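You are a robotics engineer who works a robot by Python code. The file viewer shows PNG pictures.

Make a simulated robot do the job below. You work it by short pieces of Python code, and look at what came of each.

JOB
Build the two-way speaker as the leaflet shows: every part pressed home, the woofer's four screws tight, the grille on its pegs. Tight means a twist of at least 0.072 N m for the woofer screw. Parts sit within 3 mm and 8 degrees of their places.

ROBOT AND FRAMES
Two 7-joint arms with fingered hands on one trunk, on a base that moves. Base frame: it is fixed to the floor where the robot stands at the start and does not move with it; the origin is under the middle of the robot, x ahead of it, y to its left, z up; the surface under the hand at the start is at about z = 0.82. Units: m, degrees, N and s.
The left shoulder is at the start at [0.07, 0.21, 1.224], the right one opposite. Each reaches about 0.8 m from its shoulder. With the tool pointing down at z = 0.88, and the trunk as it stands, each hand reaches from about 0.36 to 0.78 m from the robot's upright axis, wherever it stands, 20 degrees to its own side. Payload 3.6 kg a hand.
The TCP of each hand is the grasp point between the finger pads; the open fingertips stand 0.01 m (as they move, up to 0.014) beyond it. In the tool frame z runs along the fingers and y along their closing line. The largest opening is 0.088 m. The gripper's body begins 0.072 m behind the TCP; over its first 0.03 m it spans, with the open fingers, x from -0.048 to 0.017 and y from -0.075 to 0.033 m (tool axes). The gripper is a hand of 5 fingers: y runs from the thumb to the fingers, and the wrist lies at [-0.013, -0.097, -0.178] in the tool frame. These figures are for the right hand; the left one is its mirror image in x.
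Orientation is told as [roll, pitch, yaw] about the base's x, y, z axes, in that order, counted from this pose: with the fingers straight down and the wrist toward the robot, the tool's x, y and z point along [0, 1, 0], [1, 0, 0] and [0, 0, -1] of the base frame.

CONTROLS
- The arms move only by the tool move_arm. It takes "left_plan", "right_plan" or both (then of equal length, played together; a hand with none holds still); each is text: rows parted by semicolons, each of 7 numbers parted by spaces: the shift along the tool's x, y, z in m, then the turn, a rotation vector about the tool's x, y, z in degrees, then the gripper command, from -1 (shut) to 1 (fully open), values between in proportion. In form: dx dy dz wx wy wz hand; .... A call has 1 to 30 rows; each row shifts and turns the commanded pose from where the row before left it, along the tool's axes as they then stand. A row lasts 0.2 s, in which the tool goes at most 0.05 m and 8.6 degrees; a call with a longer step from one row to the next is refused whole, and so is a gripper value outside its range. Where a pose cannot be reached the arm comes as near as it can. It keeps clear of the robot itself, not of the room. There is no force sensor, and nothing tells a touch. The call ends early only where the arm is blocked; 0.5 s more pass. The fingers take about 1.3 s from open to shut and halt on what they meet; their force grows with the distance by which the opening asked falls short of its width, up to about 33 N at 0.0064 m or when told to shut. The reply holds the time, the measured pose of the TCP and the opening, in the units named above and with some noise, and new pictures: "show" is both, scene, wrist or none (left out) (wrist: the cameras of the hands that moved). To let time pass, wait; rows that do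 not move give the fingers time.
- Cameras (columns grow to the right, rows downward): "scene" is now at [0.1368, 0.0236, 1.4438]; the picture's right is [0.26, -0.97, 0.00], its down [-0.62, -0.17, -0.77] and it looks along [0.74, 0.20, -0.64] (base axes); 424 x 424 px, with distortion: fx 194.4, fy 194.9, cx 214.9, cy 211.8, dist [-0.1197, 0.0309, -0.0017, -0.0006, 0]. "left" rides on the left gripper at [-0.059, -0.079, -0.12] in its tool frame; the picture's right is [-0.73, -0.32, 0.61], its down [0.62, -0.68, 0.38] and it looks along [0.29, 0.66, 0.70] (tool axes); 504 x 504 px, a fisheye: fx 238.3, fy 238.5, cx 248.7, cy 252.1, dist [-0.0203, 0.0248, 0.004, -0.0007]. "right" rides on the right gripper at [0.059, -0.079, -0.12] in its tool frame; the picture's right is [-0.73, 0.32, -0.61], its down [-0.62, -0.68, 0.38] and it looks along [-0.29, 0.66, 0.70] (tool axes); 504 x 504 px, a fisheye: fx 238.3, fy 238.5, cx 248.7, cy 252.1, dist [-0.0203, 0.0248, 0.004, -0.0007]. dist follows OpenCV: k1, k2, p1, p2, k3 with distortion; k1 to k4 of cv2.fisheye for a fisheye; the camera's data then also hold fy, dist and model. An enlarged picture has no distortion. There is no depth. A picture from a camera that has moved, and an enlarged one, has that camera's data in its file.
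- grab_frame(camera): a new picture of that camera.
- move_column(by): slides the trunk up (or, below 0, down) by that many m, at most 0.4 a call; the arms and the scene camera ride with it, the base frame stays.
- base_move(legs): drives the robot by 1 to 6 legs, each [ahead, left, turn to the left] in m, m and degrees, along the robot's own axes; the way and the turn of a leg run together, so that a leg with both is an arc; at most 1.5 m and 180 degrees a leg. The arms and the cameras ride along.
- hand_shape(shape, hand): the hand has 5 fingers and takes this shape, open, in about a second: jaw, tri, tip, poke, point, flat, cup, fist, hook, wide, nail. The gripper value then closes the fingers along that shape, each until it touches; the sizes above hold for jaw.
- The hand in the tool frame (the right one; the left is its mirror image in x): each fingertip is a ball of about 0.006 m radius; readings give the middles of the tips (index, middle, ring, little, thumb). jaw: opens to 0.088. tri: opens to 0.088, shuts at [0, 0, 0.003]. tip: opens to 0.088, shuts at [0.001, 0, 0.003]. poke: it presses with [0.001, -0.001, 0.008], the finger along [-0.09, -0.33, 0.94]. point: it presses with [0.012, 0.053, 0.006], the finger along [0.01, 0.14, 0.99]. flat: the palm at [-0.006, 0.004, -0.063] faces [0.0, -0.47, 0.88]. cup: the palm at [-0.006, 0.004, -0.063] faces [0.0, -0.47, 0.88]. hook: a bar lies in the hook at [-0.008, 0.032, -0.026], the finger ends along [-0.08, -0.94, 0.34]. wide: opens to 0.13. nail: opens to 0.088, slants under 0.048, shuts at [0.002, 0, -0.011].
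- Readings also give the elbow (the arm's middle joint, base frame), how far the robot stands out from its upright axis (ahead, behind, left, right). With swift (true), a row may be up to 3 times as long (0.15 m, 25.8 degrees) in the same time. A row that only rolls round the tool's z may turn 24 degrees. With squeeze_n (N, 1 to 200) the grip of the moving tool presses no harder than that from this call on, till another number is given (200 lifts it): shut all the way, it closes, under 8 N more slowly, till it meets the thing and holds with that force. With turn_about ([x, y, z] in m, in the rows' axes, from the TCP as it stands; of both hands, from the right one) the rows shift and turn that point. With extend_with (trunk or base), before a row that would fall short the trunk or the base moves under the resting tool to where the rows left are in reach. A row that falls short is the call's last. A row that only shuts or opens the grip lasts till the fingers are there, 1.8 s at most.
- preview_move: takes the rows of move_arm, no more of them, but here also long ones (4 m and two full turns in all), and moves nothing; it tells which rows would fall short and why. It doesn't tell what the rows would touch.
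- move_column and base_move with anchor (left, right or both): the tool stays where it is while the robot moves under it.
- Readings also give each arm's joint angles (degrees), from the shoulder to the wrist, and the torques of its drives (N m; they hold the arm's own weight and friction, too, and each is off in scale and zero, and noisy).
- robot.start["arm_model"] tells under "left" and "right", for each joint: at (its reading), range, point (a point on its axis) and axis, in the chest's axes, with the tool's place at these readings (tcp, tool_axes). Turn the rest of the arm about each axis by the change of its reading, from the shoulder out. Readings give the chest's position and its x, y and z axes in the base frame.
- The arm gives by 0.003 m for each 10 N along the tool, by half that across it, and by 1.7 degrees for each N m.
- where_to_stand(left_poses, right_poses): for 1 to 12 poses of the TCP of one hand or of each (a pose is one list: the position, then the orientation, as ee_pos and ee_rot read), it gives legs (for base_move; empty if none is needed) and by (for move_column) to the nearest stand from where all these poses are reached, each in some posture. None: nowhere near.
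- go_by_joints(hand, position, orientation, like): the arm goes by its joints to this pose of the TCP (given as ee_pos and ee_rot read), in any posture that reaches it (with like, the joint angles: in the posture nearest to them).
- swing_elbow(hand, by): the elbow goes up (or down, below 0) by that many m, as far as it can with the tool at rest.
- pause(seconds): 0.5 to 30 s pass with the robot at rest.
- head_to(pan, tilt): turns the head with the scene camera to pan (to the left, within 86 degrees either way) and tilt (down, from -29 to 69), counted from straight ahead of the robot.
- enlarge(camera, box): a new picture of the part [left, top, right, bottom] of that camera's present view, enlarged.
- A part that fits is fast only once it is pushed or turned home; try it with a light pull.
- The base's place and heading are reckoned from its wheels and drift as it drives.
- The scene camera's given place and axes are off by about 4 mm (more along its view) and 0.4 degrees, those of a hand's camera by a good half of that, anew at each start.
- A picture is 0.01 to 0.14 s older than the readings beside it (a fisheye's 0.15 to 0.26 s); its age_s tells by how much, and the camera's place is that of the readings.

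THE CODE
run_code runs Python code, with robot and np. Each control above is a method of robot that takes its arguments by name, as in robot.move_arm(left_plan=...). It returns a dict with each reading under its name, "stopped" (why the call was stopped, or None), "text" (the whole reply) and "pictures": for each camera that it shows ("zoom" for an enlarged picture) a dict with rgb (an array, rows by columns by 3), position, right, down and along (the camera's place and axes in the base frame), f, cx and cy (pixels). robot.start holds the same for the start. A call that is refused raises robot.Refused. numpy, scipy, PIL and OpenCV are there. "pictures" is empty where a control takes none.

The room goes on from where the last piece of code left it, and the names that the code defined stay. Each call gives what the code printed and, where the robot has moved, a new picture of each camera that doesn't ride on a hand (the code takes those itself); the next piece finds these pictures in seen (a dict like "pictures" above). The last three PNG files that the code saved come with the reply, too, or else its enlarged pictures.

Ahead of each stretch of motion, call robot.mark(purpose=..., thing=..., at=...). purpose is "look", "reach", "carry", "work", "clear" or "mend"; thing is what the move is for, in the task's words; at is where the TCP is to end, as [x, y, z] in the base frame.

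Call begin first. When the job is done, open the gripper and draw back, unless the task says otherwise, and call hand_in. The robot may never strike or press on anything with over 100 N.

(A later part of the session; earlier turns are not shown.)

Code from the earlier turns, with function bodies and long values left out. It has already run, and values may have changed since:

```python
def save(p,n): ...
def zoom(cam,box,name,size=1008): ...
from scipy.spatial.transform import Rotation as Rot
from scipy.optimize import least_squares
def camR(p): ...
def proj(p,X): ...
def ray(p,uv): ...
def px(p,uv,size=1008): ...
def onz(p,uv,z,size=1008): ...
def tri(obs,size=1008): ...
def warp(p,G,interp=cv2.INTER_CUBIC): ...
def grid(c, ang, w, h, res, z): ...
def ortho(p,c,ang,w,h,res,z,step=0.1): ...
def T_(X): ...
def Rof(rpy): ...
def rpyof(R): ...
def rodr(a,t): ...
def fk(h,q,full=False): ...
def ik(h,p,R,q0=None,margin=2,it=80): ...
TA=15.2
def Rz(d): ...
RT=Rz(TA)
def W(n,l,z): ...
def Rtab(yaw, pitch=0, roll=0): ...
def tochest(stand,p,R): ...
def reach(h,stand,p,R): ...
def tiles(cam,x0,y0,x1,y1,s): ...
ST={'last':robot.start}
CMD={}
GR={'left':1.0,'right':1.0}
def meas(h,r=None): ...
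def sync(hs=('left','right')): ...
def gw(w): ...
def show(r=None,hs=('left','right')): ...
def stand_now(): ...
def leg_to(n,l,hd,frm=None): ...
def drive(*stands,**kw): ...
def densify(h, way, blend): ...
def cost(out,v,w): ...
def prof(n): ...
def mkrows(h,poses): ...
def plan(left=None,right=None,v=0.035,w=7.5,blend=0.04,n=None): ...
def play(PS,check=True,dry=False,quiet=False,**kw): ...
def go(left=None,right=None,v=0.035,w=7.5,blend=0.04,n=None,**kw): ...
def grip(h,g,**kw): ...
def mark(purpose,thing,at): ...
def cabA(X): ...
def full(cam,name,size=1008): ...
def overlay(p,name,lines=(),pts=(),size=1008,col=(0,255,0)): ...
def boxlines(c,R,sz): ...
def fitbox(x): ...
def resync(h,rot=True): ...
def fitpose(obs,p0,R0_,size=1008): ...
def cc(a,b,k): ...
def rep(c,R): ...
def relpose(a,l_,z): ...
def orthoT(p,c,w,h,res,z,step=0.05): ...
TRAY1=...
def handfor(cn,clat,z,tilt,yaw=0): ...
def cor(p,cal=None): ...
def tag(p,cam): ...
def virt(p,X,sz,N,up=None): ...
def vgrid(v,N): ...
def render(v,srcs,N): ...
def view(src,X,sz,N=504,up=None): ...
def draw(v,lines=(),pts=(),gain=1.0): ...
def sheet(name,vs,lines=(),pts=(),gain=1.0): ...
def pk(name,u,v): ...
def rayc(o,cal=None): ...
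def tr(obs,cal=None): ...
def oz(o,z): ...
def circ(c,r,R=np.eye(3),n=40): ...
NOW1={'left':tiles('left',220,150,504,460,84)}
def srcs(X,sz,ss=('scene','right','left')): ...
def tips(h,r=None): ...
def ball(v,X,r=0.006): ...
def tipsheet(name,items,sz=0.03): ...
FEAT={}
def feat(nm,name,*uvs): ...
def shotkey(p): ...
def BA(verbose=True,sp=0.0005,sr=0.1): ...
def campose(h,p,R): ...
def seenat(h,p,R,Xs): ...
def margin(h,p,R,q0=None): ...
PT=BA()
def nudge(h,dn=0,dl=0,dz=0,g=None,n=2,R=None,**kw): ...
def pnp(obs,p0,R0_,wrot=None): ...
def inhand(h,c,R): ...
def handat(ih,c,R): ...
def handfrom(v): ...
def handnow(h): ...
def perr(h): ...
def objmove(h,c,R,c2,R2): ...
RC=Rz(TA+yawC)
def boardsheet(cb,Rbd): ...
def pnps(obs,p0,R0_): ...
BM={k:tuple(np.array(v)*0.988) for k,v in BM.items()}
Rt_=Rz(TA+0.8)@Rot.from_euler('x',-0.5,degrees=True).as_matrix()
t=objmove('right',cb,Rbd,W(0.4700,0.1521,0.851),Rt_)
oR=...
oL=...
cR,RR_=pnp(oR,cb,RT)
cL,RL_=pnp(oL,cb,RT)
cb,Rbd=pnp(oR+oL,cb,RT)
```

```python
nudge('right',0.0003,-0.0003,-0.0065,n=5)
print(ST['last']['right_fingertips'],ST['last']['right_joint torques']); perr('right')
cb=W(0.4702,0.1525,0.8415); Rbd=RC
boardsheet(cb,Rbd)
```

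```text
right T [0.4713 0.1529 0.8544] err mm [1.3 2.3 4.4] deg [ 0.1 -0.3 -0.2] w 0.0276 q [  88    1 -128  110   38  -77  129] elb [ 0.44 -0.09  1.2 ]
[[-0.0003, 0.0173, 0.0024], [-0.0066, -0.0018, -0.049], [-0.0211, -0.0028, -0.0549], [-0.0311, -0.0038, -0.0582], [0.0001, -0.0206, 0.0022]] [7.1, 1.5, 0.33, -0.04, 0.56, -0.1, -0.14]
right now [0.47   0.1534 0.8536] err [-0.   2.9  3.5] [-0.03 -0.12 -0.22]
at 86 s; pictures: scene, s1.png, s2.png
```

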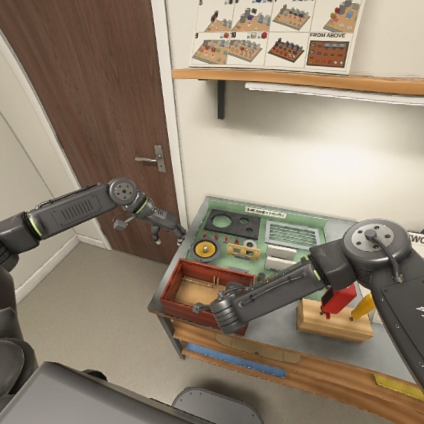

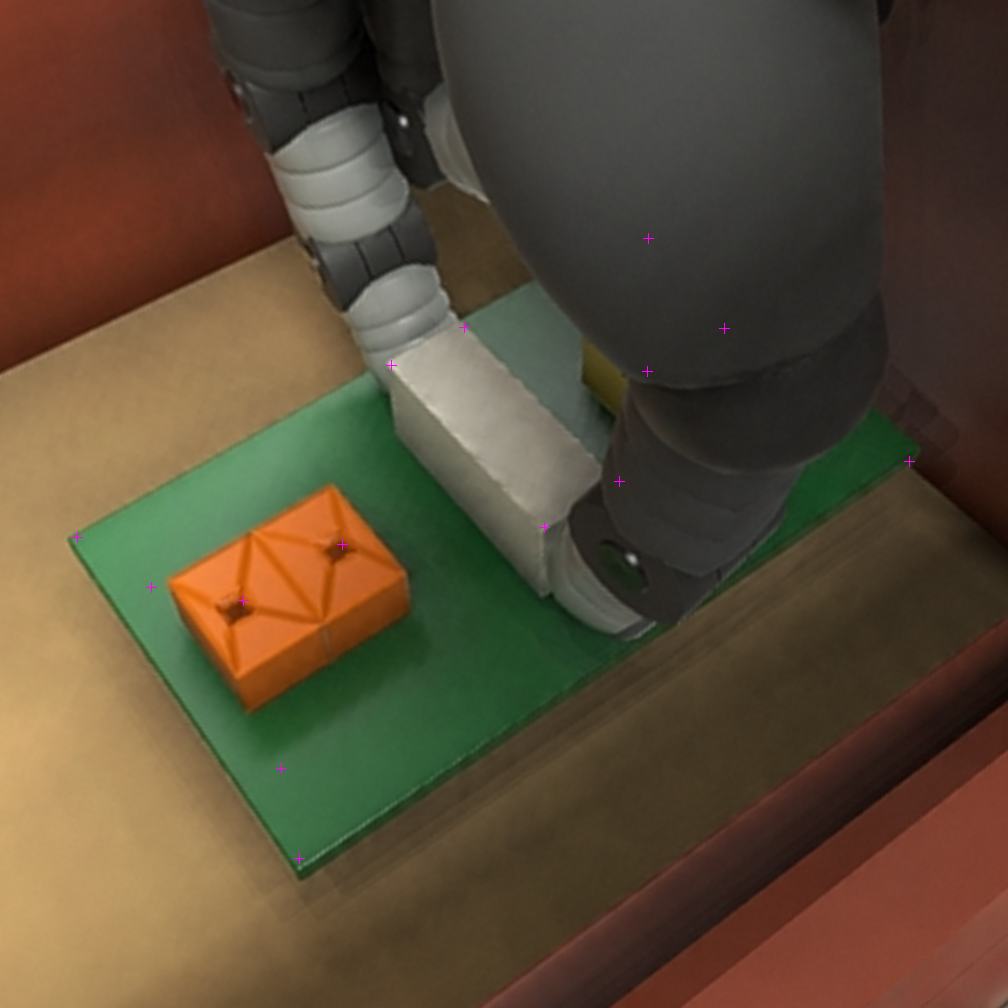

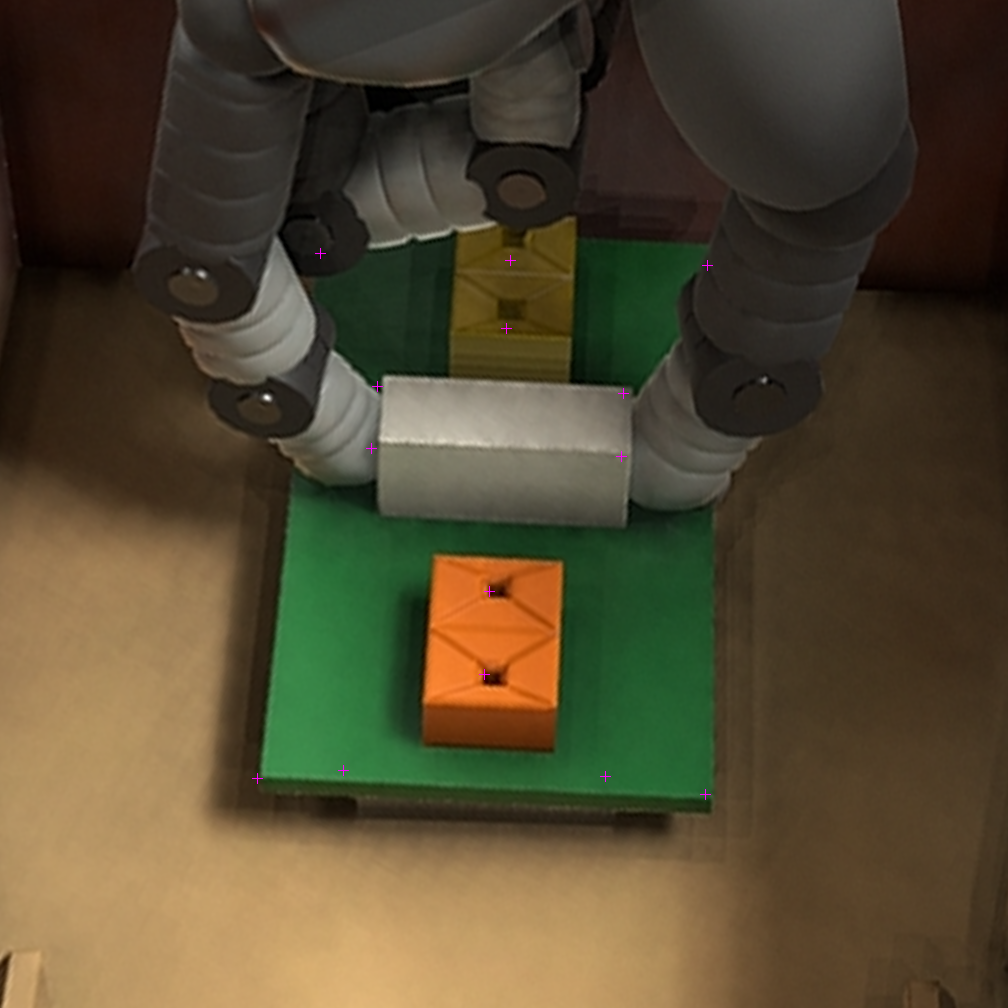

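```python
oR=[(pk('s1',*uv),BM[k]) for uv,k in [((68,540),'fl'),((298,869),'nl'),((918,448),'nr'),((236,609),'ol'),((337,549),'orr'),((392,364),'wfl'),((463,324),'wfr'),((546,527),'wnl')]]
oL=[(pk('s2',*uv),BM[k]) for uv,k in [((261,778),'fl'),((713,796),'nl'),((493,677),'ol'),((499,590),'orr'),((512,308),'yl'),((515,238),'yr'),((380,442),'wfl'),((384,376),'wfr'),((630,452),'wnl'),((631,386),'wnr')]]
cR,RR_=pnp(oR,cb,RT); cL,RL_=pnp(oL,cb,RT); cb,Rbd=pnp(oR+oL,cb,RT)
nudge('right',0.0,0,-0.0035,n=3)
print(ST['last']['right_fingertips'],ST['last']['right_joint torques']); perr('right')
cb=W(0.4702,0.1525,0.8415); Rbd=RC
boardsheet(cb,Rbd)
```

```text
pose [0.4687 0.1536 0.8444] rpy [-1.34 -0.46  0.86] res [0.26 0.19 0.41 0.34 0.23 0.57 0.33 0.2 ]
pose [0.4696 0.1525 0.8436] rpy [-3.48 -1.25  0.84] res [0.38 0.26 0.06 0.19 0.3  0.08 0.23 0.17 0.05 0.12]
pose [0.4694 0.1531 0.8439] rpy [-2.64 -1.17  0.65] res [0.58 0.22 0.23 0.41 0.26 0.72 0.61 0.46 0.33 0.24 0.16 0.13 0.68 0.53 0.13 0.12 0.15 0.21]
right T [0.4709 0.1513 0.8523] err mm [0.9 0.8 5.8] deg [ 0.2 -0.3 -0.2] w 0.0281 q [  88    1 -128  110   38  -77  129] elb [ 0.45 -0.08  1.2 ]
[[-0.0003, 0.0173, 0.0024], [-0.0066, -0.0018, -0.049], [-0.0211, -0.0028, -0.0549], [-0.0311, -0.0038, -0.0582], [0.0001, -0.0206, 0.0022]] [5.89, 1.15, -0.41, -0.96, 0.75, 0.47, -0.24]
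right now [0.4709 0.153  0.8528] err [0.9 2.4 6.3] [ 0.08 -0.18 -0.13]
at 87 s; pictures: scene, s1.png, s2.png
```

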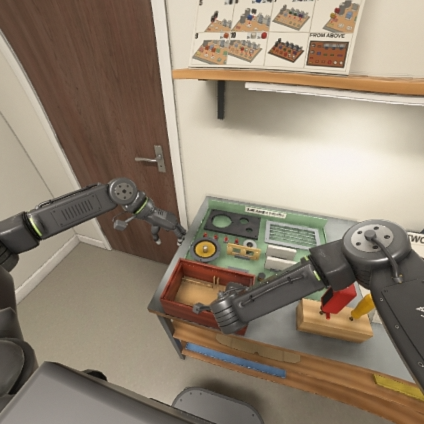

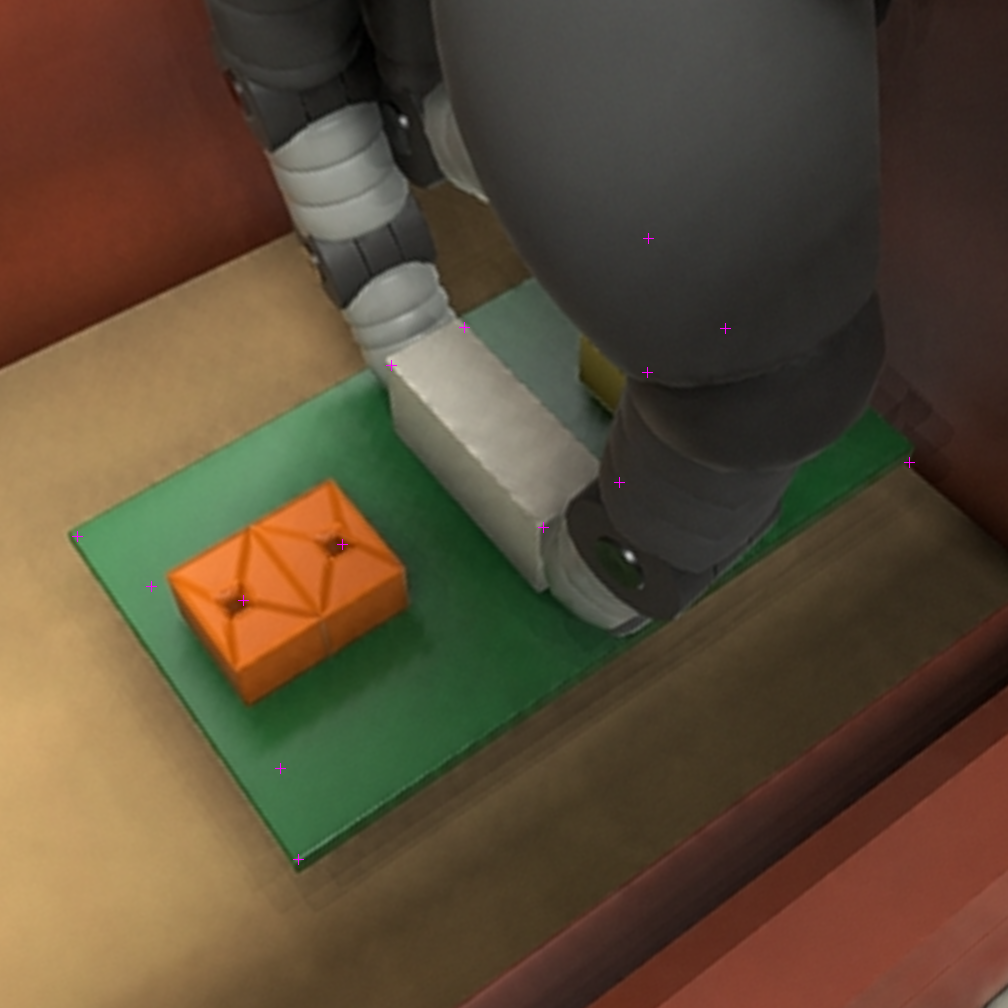

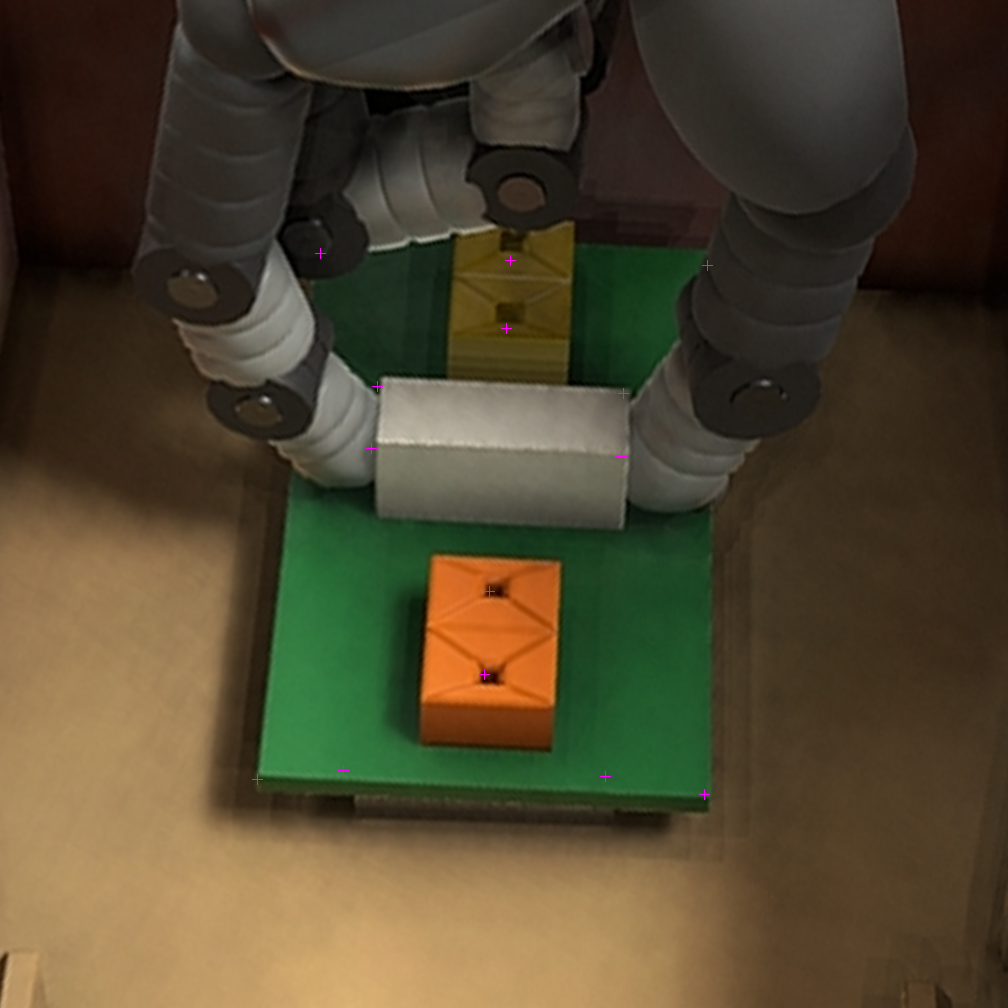

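```python
oR=[(pk('s1',*uv),BM[k]) for uv,k in [((69,534),'fl'),((298,861),'nl'),((912,445),'nr'),((235,604),'ol'),((335,545),'orr'),((390,360),'wfl'),((461,321),'wfr'),((544,523),'wnl')]]
oL=[(pk('s2',*uv),BM[k]) for uv,k in [((259,777),'fl'),((711,794),'nl'),((491,677),'ol'),((497,590),'orr'),((510,312),'yl'),((514,242),'yr'),((377,443),'wfl'),((381,377),'wfr'),((628,453),'wnl'),((629,388),'wnr')]]
cR,RR_=pnp(oR,cb,RT); cL,RL_=pnp(oL,cb,RT); cb,Rbd=pnp(oR+oL,cb,RT)
print([T_(oz(pk('s2',*uv),0.8303)) for uv in [(356,812),(613,817)]])
sheet('s3',[view('left',W(0.47,0.19,0.836),0.06),view('right',W(0.455,0.12,0.836),0.06)],gain=1.8)
```

```text
pose [0.4699 0.1531 0.8437] rpy [-1.34 -0.86  1.03] res [0.26 0.21 0.37 0.41 0.35 0.49 0.35 0.27]
pose [0.4698 0.1526 0.8434] rpy [-2.6  -1.05  0.8 ] res [0.36 0.36 0.17 0.21 0.23 0.02 0.16 0.12 0.1  0.18]
pose [0.4698 0.1531 0.8437] rpy [-2.06 -1.2   0.82] res [0.34 0.35 0.34 0.31 0.25 0.52 0.4  0.46 0.22 0.28 0.32 0.29 0.35 0.21 0.26 0.12 0.14 0.17]
[array([0.4838, 0.1891, 0.8303]), array([0.4557, 0.1883, 0.8303])]
at 87 s; pictures: s3.png
```

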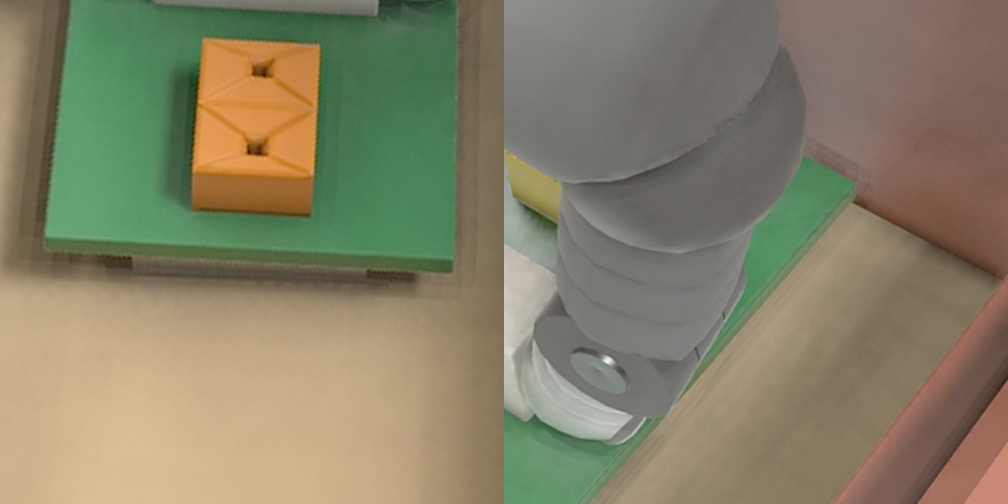

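```python
nudge('right',0.0003,0.0005,-0.004,n=3)
print(ST['last']['right_fingertips'],ST['last']['right_joint torques']); perr('right')
cb=W(0.4702,0.1525,0.8415); Rbd=RC
boardsheet(cb,Rbd)
```

```text
right T [0.4707 0.1514 0.852 ] err mm [0.4 0.3 9.5] deg [ 0.3 -0.2 -0.3] w 0.0281 q [  88    1 -128  110   38  -77  129] elb [ 0.45 -0.08  1.2 ]
[[-0.0003, 0.0173, 0.0024], [-0.0066, -0.0018, -0.049], [-0.0211, -0.0028, -0.0549], [-0.0311, -0.0038, -0.0582], [0.0005, -0.0192, 0.0017]] [3.4, 1.09, -2.72, -0.75, 1.22, 0.97, -0.28]
right now [0.4707 0.1531 0.8526] err [ 0.4  2.  10.1] [ 0.18 -0.08 -0.13]
at 87 s; pictures: scene, s1.png, s2.png
```

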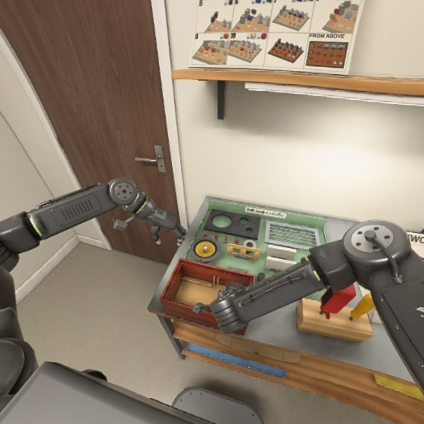

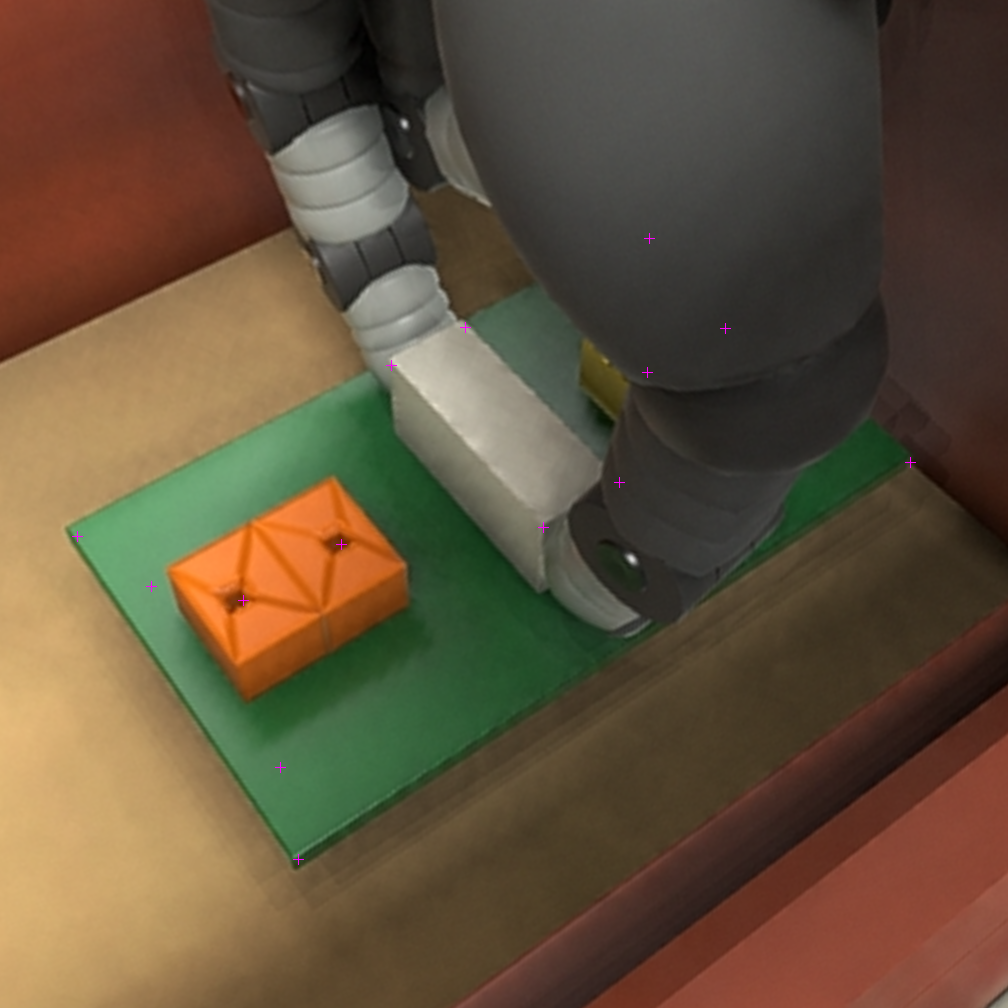

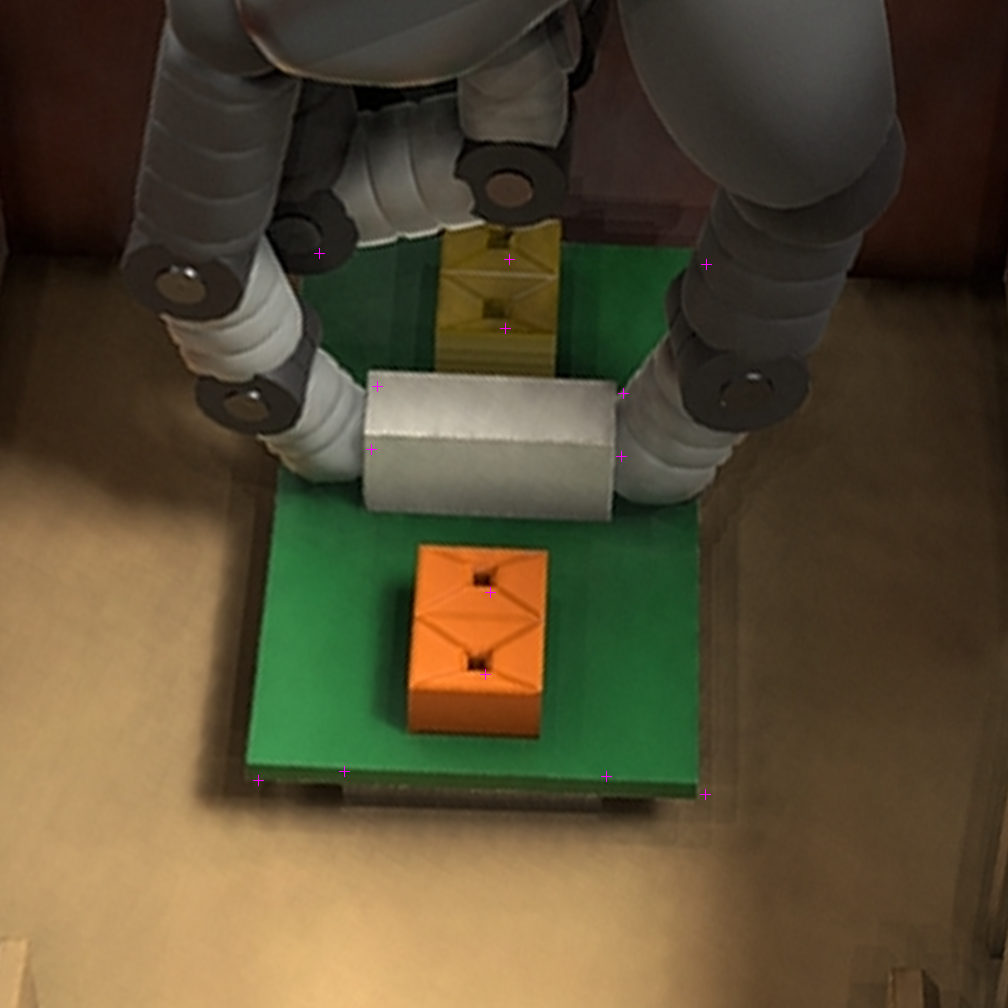

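```python
oR=[(pk('s1',*uv),BM[k]) for uv,k in [((66,528),'fl'),((296,858),'nl'),((911,455),'nr'),((234,600),'ol'),((336,542),'orr'),((391,360),'wfl'),((463,322),'wfr'),((545,524),'wnl')]]
oL=[(pk('s2',*uv),BM[k]) for uv,k in [((246,764),'fl'),((698,782),'nl'),((478,662),'ol'),((484,578),'orr'),((496,308),'yl'),((500,239),'yr'),((365,433),'wfl'),((369,370),'wfr'),((614,443),'wnl'),((615,380),'wnr')]]
cR,RR_=pnp(oR,cb,RT); cL,RL_=pnp(oL,cb,RT); cb,Rbd=pnp(oR+oL,cb,RT)
print([T_(oz(pk('s2',*uv),0.8303)) for uv in [(342,810),(600,815)]])
nudge('right',0,0,0.0135,n=5)
print(ST['last']['right_fingertips'],ST['last']['right_joint torques']); perr('right')
cb=W(0.4702,0.1525,0.8415); Rbd=RC
boardsheet(cb,Rbd)
```

```text
pose [0.4697 0.1532 0.8436] rpy [ 0.08 -1.03  0.82] res [0.32 0.28 0.27 0.43 0.23 0.38 0.31 0.19]
pose [0.4714 0.1514 0.8432] rpy [-1.18 -1.37  0.89] res [0.36 0.22 0.02 0.19 0.18 0.08 0.2  0.19 0.06 0.17]
pose [0.4709 0.1523 0.8432] rpy [-0.68 -1.3   0.79] res [0.77 0.74 0.96 1.14 0.96 1.03 1.12 0.78 0.84 0.75 0.55 0.5  1.01 0.97 0.46 0.55 0.68 0.66]
[array([0.4854, 0.1889, 0.8303]), array([0.4573, 0.1881, 0.8303])]
right T [0.4719 0.1499 0.8534] err mm [ 1.6 -1.1 -2.6] deg [-0.1 -0.1 -0.3] w 0.0269 q [  88    1 -127  110   38  -78  129] elb [ 0.44 -0.09  1.2 ]
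[[-0.0008, 0.0156, 0.0032], [-0.0066, -0.0018, -0.049], [-0.0211, -0.0028, -0.0549], [-0.0311, -0.0038, -0.0582], [0.0011, -0.0196, 0.0019]] [13.18, 0.35, 4.3, -0.35, -0.53, -1.03, 0.03]
right now [0.4721 0.1528 0.8536] err [ 1.8  1.7 -2.5] [-0.11  0.09 -0.22]
at 89 s; pictures: scene, s1.png, s2.png
```

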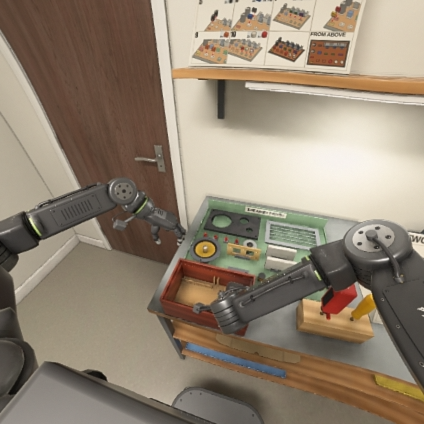

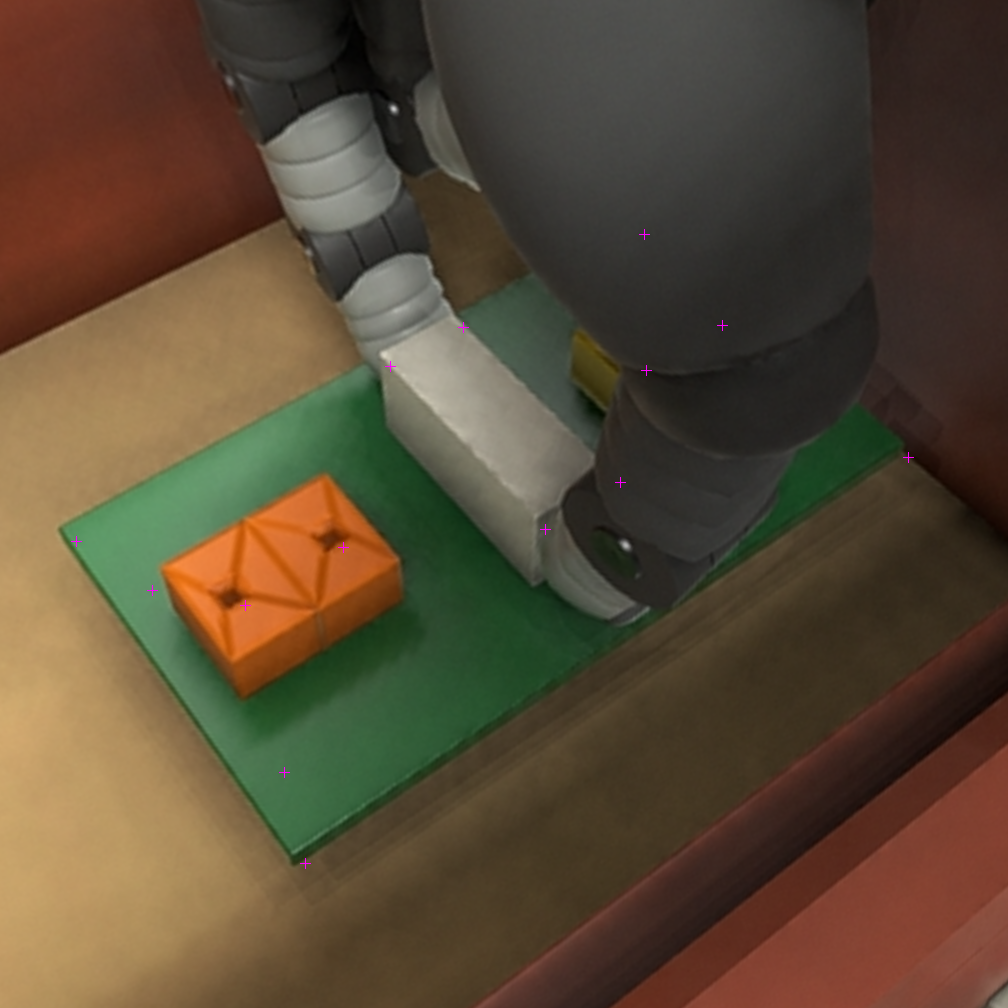

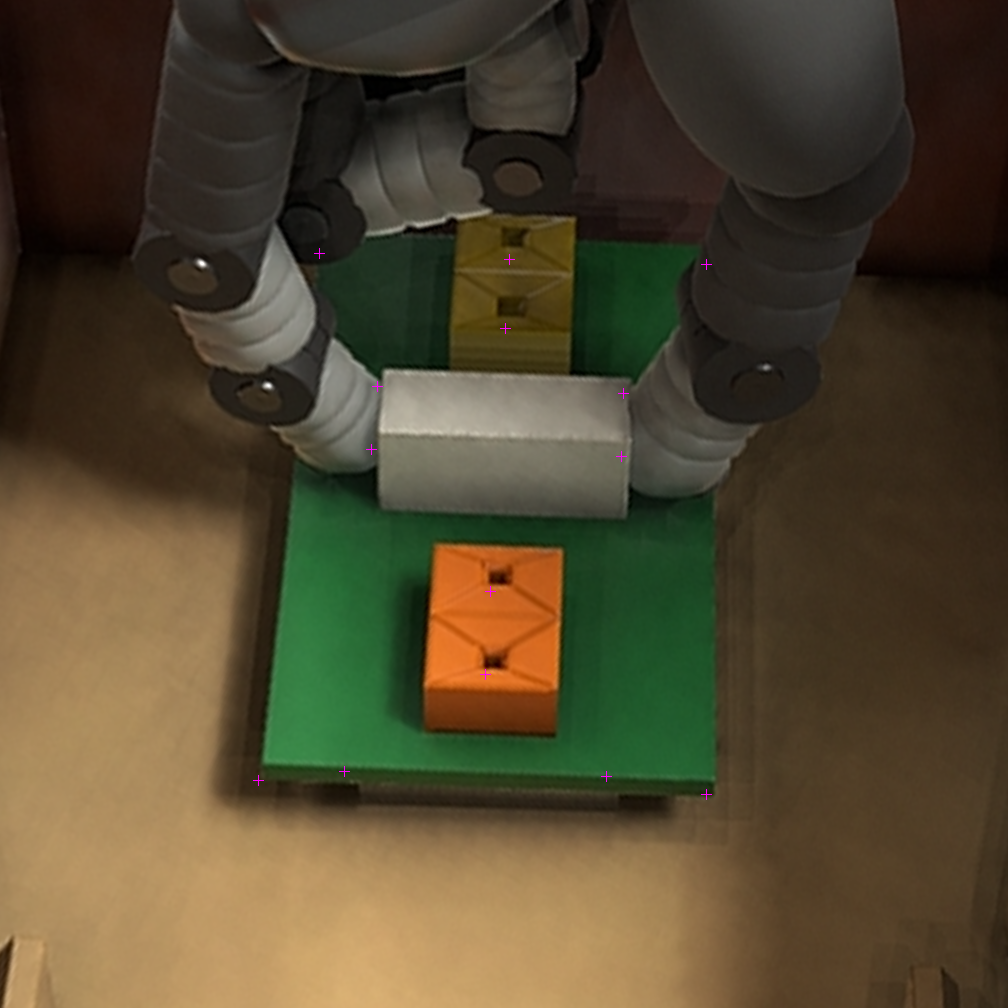

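```python
mark('clear','crossover board',W(0.53,0.11,0.98))
nudge('right',0,0,-0.001,g=gw(0.042),n=1,quiet=True,squeeze_n=200)
grip('right',gw(0.042),quiet=True)
p0=CMD['right'][0]
go(right=[(p0+W(0.003,0.004,0.10),),(W(0.604,0.066,0.975),Rtab(0,0),gw(0.06))],blend=0.035)
r=robot.hand_shape(shape='tri',hand='right'); ST['last']=r; GR['right']=1.0; print(r['right_fingertips'])
Xc=W(0.603,0.066,0.842); Xk=W(0.603,0.012,0.84)
sheet('s1',[view(TRAY1['scene'],Xc,0.05),view(TRAY1['right'],Xc,0.05),view('right',Xc,0.05),view('left',Xc,0.05)],gain=1.3)
sheet('s2',[view(TRAY1['scene'],Xk,0.05),view(TRAY1['right'],Xk,0.05),view('right',Xk,0.05),view('left',Xk,0.05)],gain=1.3)
Xb=W(0.47,0.153,0.845)
sheet('s3',[view('scene',Xb,0.11),view('right',Xb,0.11),view('left',Xb,0.11)],gain=1.3)
```

```text
right T [0.6069 0.067  0.975 ] err mm [2.9 1.  0. ] deg [-0.2  0.1  0.2] w 0.0579 q [ 108   20 -125  106   57  -58  102] elb [ 0.42 -0.19  1.3 ]
[[0.0075, 0.0495, 0.0022], [-0.0082, 0.0471, 0.0034], [-0.0211, -0.0058, -0.0457], [-0.0315, -0.0061, -0.0516], [0.0003, -0.0496, 0.0009]]
at 99 s; pictures: scene, s1.png, s2.png, s3.png
```

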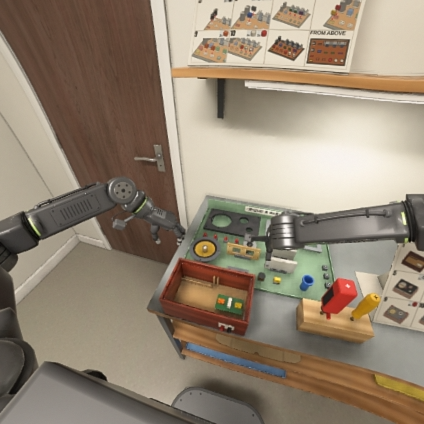

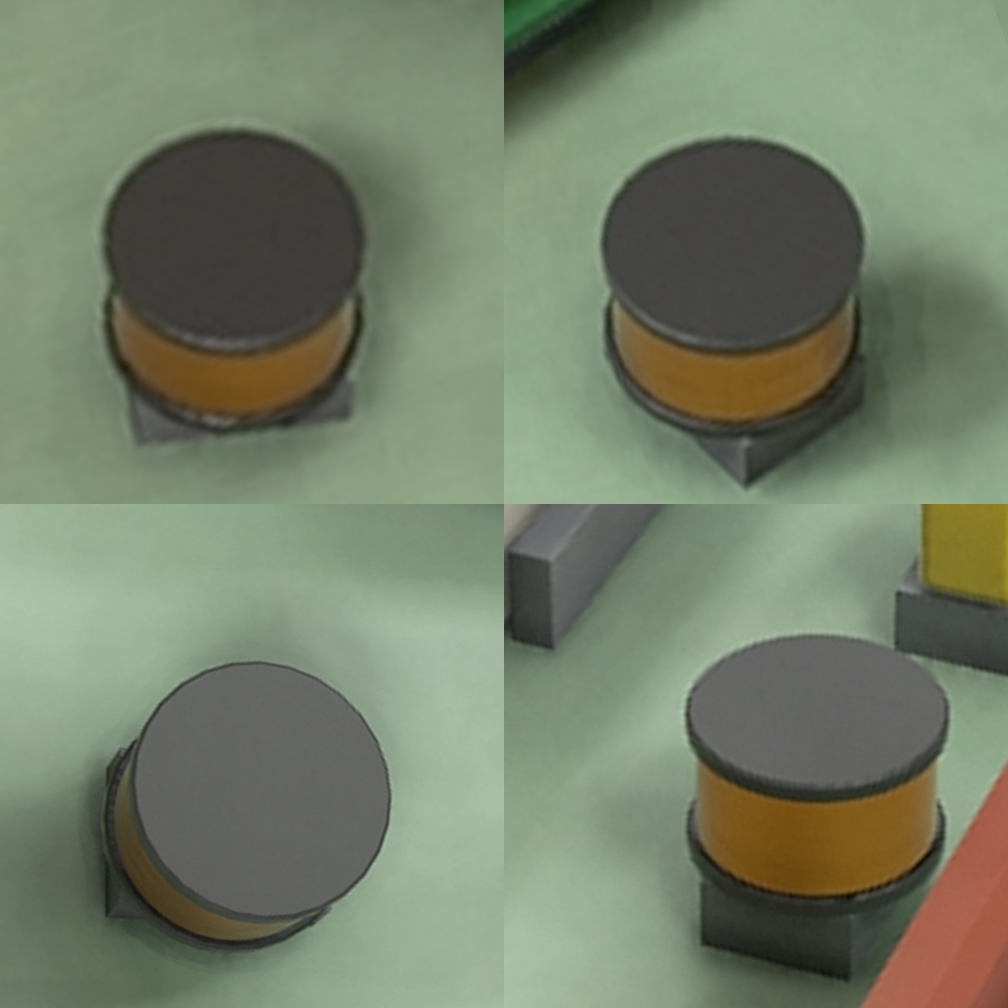

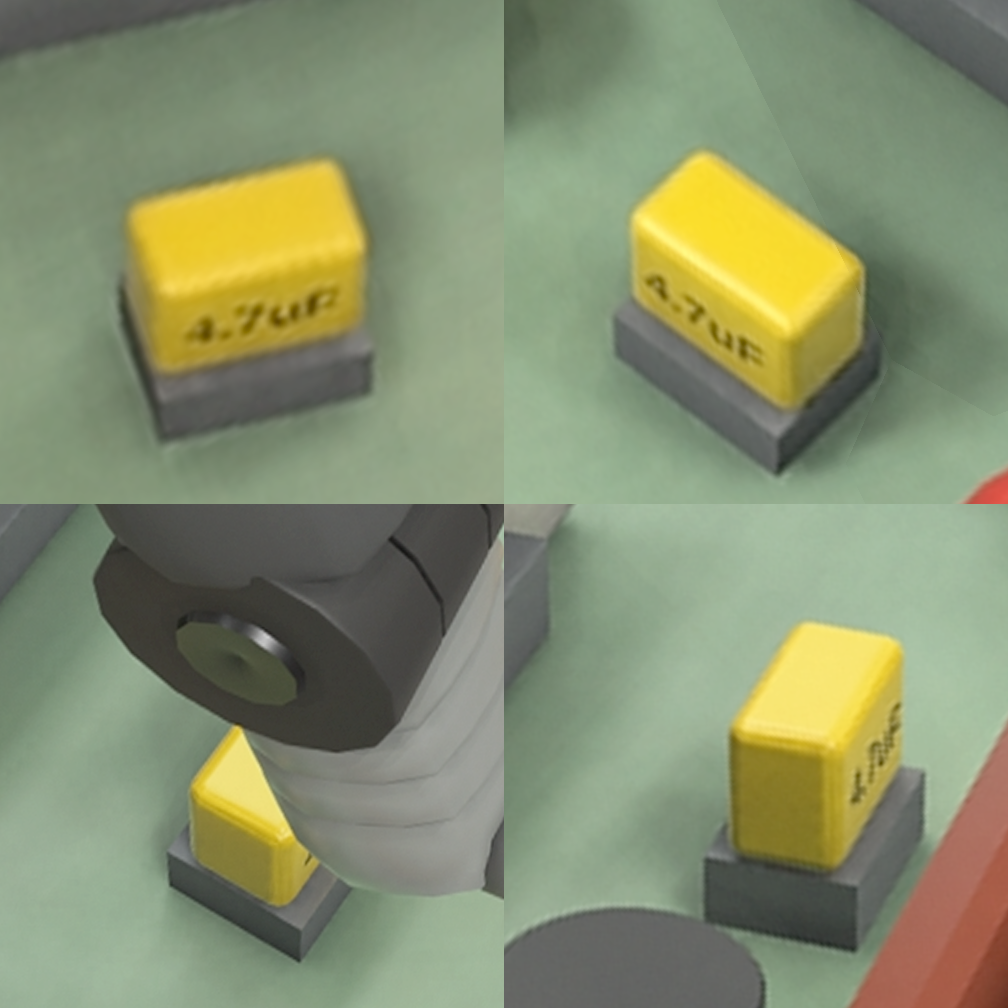

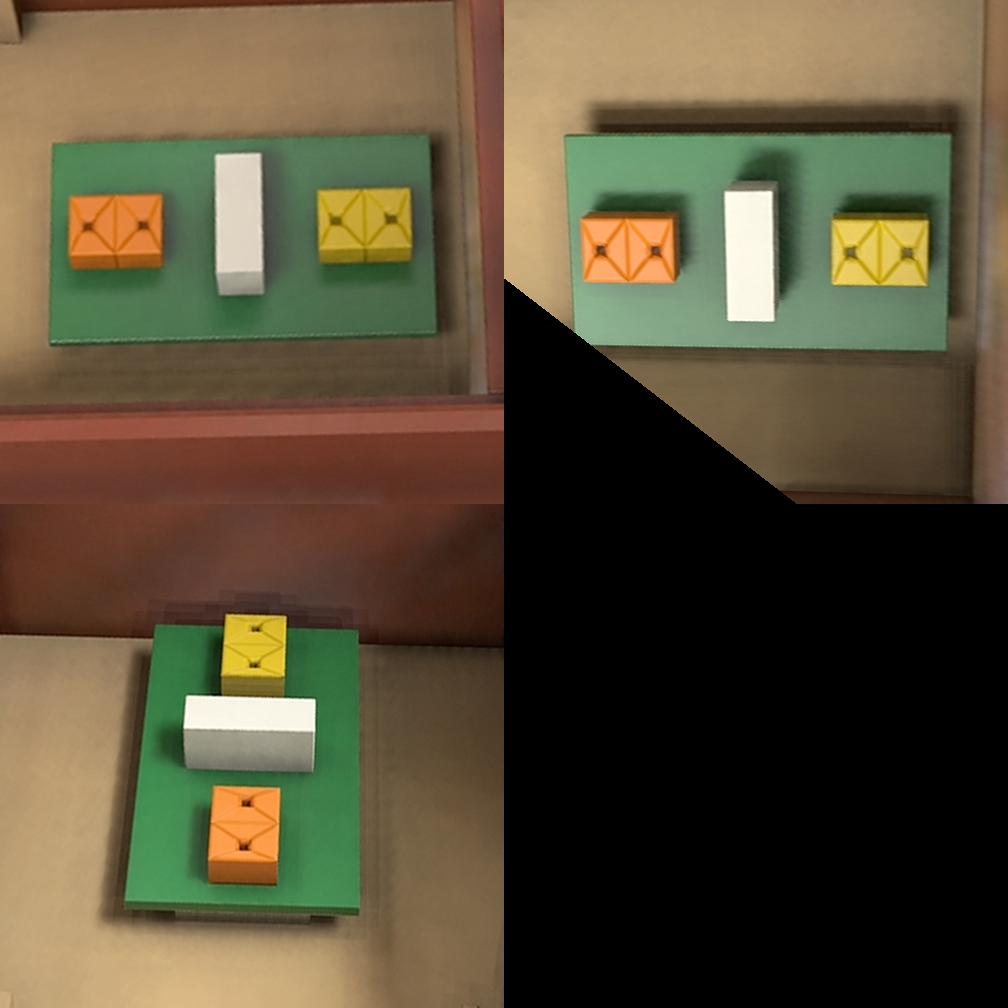

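```python
feat('B_ol','s3',(89,227),(601,250),(244,846)); feat('B_or','s3',(143,226),(655,250),(247,803)); feat('B_yl','s3',(338,220),(851,253),(254,664)); feat('B_yr','s3',(392,219),(907,254),(256,629))
feat('B_fl','s3',(52,144),(565,135),(124,903)); feat('B_fr','s3',(429,134),(951,134),(155,625)); feat('B_nr','s3',(437,333),(947,350),(358,631)); feat('B_nl','s3',(50,342),(360,908))
feat('coil','s1',(235,236),(733,242),(263,789),(817,711))
feat('kh_nl','s2',(158,400),(613,318),(300,929),(859,886)); feat('kh_fl','s2',(168,852),(705,860)); feat('kh_nr','s2',(373,353),(779,434),(925,771))
feat('ktop','s2',(247,226),(748,240),(817,686))
PT=BA()
for k in ['B_ol','B_or','B_yl','B_yr','B_fl','B_fr','B_nl','B_nr','coil','kh_nl','kh_fl','kh_nr','ktop','m_fl']: print(k,T_(PT[k]),tr(FEAT[k])[1])
```

```text
scene [1.22 3.4  1.51] [-0.36  0.11 -0.24] sd [1.4 1.3 1.1] [0.13 0.13 0.12]
left [-1.62  0.03 -5.77] [-0.02  0.06  0.03] sd [0.7 0.7 0.8] [0.11 0.11 0.1 ]
right [ 1.33  0.39 -0.36] [-0.12 -0.15 -0.02] sd [0.5 0.6 0.7] [0.12 0.11 0.09]
rms 0.7 bad [('w_fr', 'right', np.float64(2.7))]
shot rms mm,deg 0.22 0.048
B_ol [0.4703 0.185  0.8499] [0.5 0.7 0.3]
B_or [0.4704 0.1732 0.8499] [0.5 0.7 0.4]
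B_yl [0.4709 0.131  0.8501] [0.6 0.7 0.3]
B_yr [0.471  0.1192 0.8501] [0.6 0.7 0.3]
B_fl [0.4943 0.1944 0.8416] [0.4 0.4 0.2]
B_fr [0.4954 0.1104 0.8421] [0.5 0.8 0.3]
B_nl [0.4463 0.1936 0.8422] [0.3 0.3]
B_nr [0.4475 0.1097 0.842 ] [0.4 0.6 0.4]
coil [0.598  0.0646 0.8462] [0.1 0.8 1.1 0.8]
kh_nl [0.5902 0.0203 0.8308] [0.4 0.9 1.1 1. ]
kh_fl [0.6062 0.0203 0.8303] [0.4 0.4]
kh_nr [ 0.5905 -0.0014  0.8309] [0.6 0.9 0.6]
ktop [0.5984 0.0095 0.846 ] [0.5 0.7 0.6]
m_fl [0.4848 0.1901 0.8385] [0.6 0.6 0.6 0.5 0.7]
at 99 s; pictures: none, as the robot has not moved
```

```python
def aim(h,p,R=None):
    # command that brings the camera-measured hand to p
    pc,Rc_=handnow(h); return (np.array(p)+(CMD[h][0]-pc), CMD[h][1] if R is None else R)
mark('reach','coil',W(0.598,0.0646,0.8415))
t=aim('right',W(0.598,0.0646,0.8418),Rtab(0,0))
go(right=[(t[0]+[0,0,0.05],t[1],gw(0.042)),(t[0],t[1],gw(0.04))],v=0.025,blend=0.02)
perr('right'); print(ST['last']['right_fingertips'])
def tipsnow(h):
    p,R=handnow(h); return p+np.array(ST['last'][h+'_fingertips'])@R.T
Xc=W(0.598,0.0646,0.842)
sheet('s1',[view('right',Xc,0.08),view('left',Xc,0.08)],lines=[circ(PT['coil'],0.013)],pts=list(tipsnow('right')[[0,1,4]]))
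print([T_(x) for x in tipsnow('right')[[0,1,4]]])
```

```text
right T [0.5992 0.06   0.8418] err mm [ 3.  -1.3  0.1] deg [-0.3 -0.   0.2] w 0.0397 q [  87   18 -126   96   37  -57  108] elb [ 0.44 -0.18  1.2 ]
right now [0.5972 0.0619 0.8412] err [ 1.1  0.6 -0.5] [-0.37  0.25  0.15]
[[0.007, 0.0255, 0.0034], [-0.0065, 0.0256, 0.0034], [-0.0212, -0.0048, -0.046], [-0.0315, -0.0061, -0.0516], [0.0003, -0.0261, 0.0022]]
[array([0.6227, 0.0689, 0.8377]), array([0.6228, 0.0554, 0.8377]), array([0.5711, 0.0621, 0.8391])]
at 102 s; pictures: scene, s1.png
```

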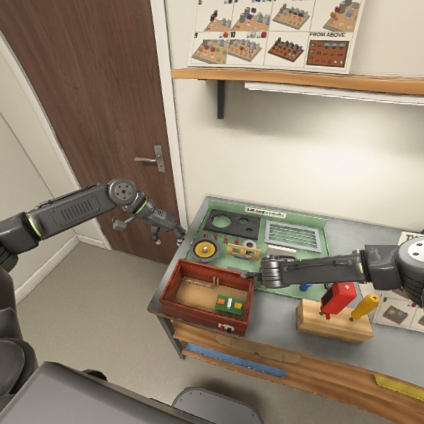

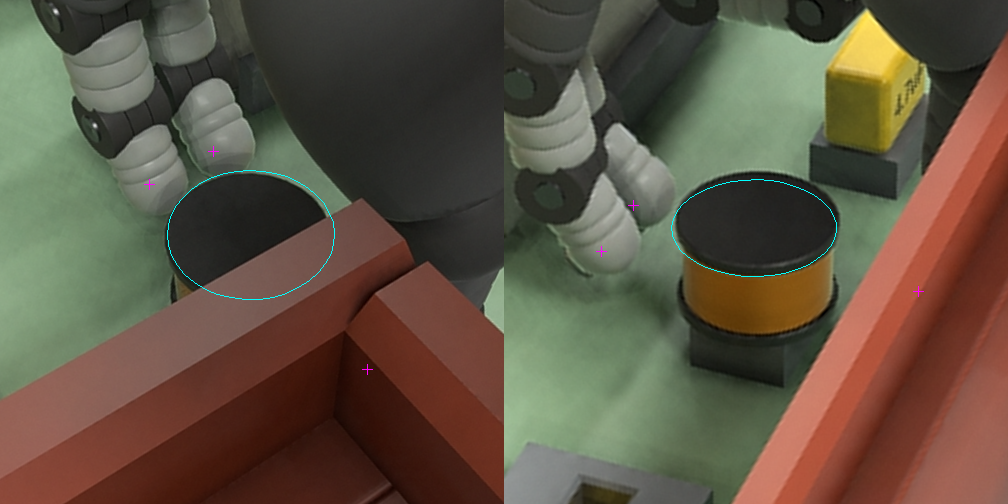

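```python
nudge('right',0.0008,0.0026,0.0004,g=gw(0.034),n=2,quiet=True)
perr('right')
def shut(h,N,wait=0.5):
    grip(h,-1,squeeze_n=N,quiet=True)
    r=robot.pause(seconds=wait); ST['last']=r; print('width',r[h+'_width'],[r[h+'_fingertips'][i] for i in (0,1,4)])
shut('right',8)
HC0=handnow('right')
mark('carry','coil',W(0.4703,0.179,0.861))
p0=CMD['right'][0]
go(right=[(p0+[0,0,0.02],),(p0+[0,0,0.115],)],v=0.022)
print(ST['last']['right_width'],[ST['last']['right_fingertips'][i] for i in (0,1,4)]); perr('right')
Xc=handnow('right')[0]-[0,0,0.005]
sheet('s1',[view('right',Xc,0.06),view('left',Xc,0.06)],gain=1.4)
```

```text
right now [0.5967 0.0663 0.8414] err [-0.2  2.4 -0.7] [-0.27  0.25  0.1 ]
width 0.0197 [[0.0074, 0.0154, 0.0031], [-0.008, 0.0137, 0.004], [-0.0005, -0.0173, 0.002]]
right T [0.5993 0.0635 0.9543] err mm [ 2.4 -0.4 -2.8] deg [-0.3 -0.   0.2] w 0.0201 q [ 102   23 -120  107   52  -63  100] elb [ 0.43 -0.2   1.27]
0.0201 [[0.0074, 0.0154, 0.0031], [-0.008, 0.0137, 0.004], [-0.0005, -0.0173, 0.002]]
right now [0.5999 0.065  0.9556] err [ 3.   1.1 -1.5] [-0.32  0.22  0.12]
at 107 s; pictures: scene, s1.png
```

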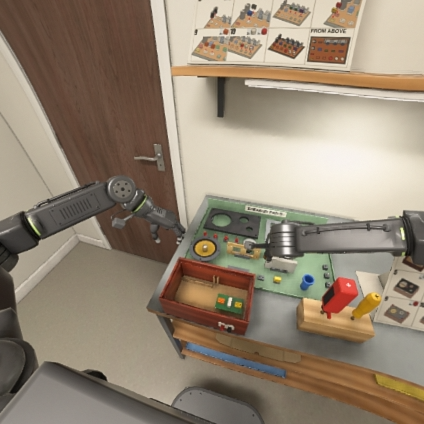

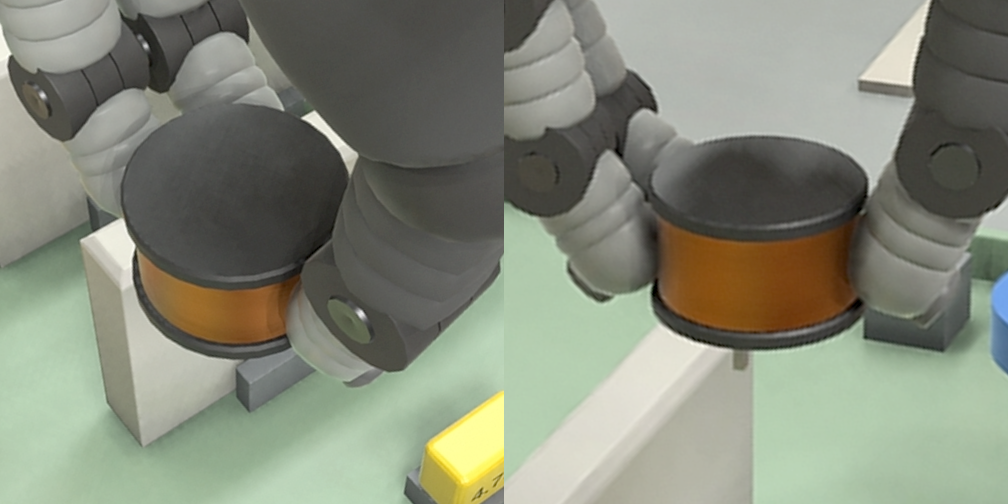

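```python
def cylfit(rings,c0,R0_=None,free_r=False,wt=0.15):
    # rings: list of (obs, radius, dz); fits centre and tilt
    R0_=RT if R0_ is None else R0_
    def f(x):
        R=Rot.from_rotvec([x[3],x[4],0]).as_matrix()@R0_; nz=R[:,2]; out=[]
        for o,r_,dz in rings:
            c,d=rayc(o); cc_=x[:3]+nz*dz; t=((cc_-c)@nz)/(d@nz); v=c+d*t-cc_; rad=np.linalg.norm(v); u=v/rad
            tg=np.cross(nz,u); m=np.cross(tg,d); m/=np.linalg.norm(m)
            out.append((rad-r_*(x[5] if free_r else 1))*abs(u@m)*1000)
        return np.r_[out,np.degrees(x[3:5])*wt,(x[5]-1)*(0.1 if free_r else 100)]
    s=least_squares(f,np.r_[c0,0,0,1],x_scale=[.001]*3+[.01]*3); R=Rot.from_rotvec([s.x[3],s.x[4],0]).as_matrix()@R0_
    print('centre',T_(s.x[:3]),'tilt rp',(np.degrees([s.x[3],s.x[4],0])@RT)[:2].round(2),'rscale',s.x[5].round(3),'res',np.round(s.fun[:-3],2))
    return s.x[:3],R
def P_(name,*uvs): return [pk(name,*uv) for uv in uvs]
top=P_('s1',(121,190),(160,124),(236,103),(300,122),(150,250),(235,280),(651,182),(760,135),(868,184),(760,229),(700,144),(820,222))
bot=P_('s1',(240,358),(170,339),(758,350),(700,340),(815,342))
cc_,Rcl_=cylfit([(o,0.013,0) for o in top]+[(o,0.013,-0.016) for o in bot],Xc+[0,0,0.008],free_r=True,wt=0.03)
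ph,Rh=handnow('right'); IH=(Rh.T@(cc_-ph),Rh.T@Rcl_); print(IH[0],HC0[1].T@(PT['coil']-HC0[0]))
c_,d_=rayc(pk('s1',741,365)); 
for yw in [-10,0,10]:
    X=cc_+Rcl_@Rz(yw)@[0,0.006,-0.022]; v=X-c_; print(yw,(v-d_*(v@d_))@RT*1000)
```

```text
centre [0.601  0.0646 0.9594] tilt rp [ 4.08 -6.23] rscale 1.034 res [ 0.97  0.33  0.   -0.45  0.52 -0.98 -0.8   0.39  1.16  0.77 -1.19  0.3  -0.78 -0.57  0.16 -0.21  0.2 ]
[-0.0004  0.0011 -0.0038] [-0.0018  0.0016 -0.0048]
-10 [4.9964 1.7381 0.5338]
0 [4.0882 1.5172 0.2587]
10 [3.1279 1.2449 0.0403]
at 107 s; pictures: none, as the robot has not moved
```

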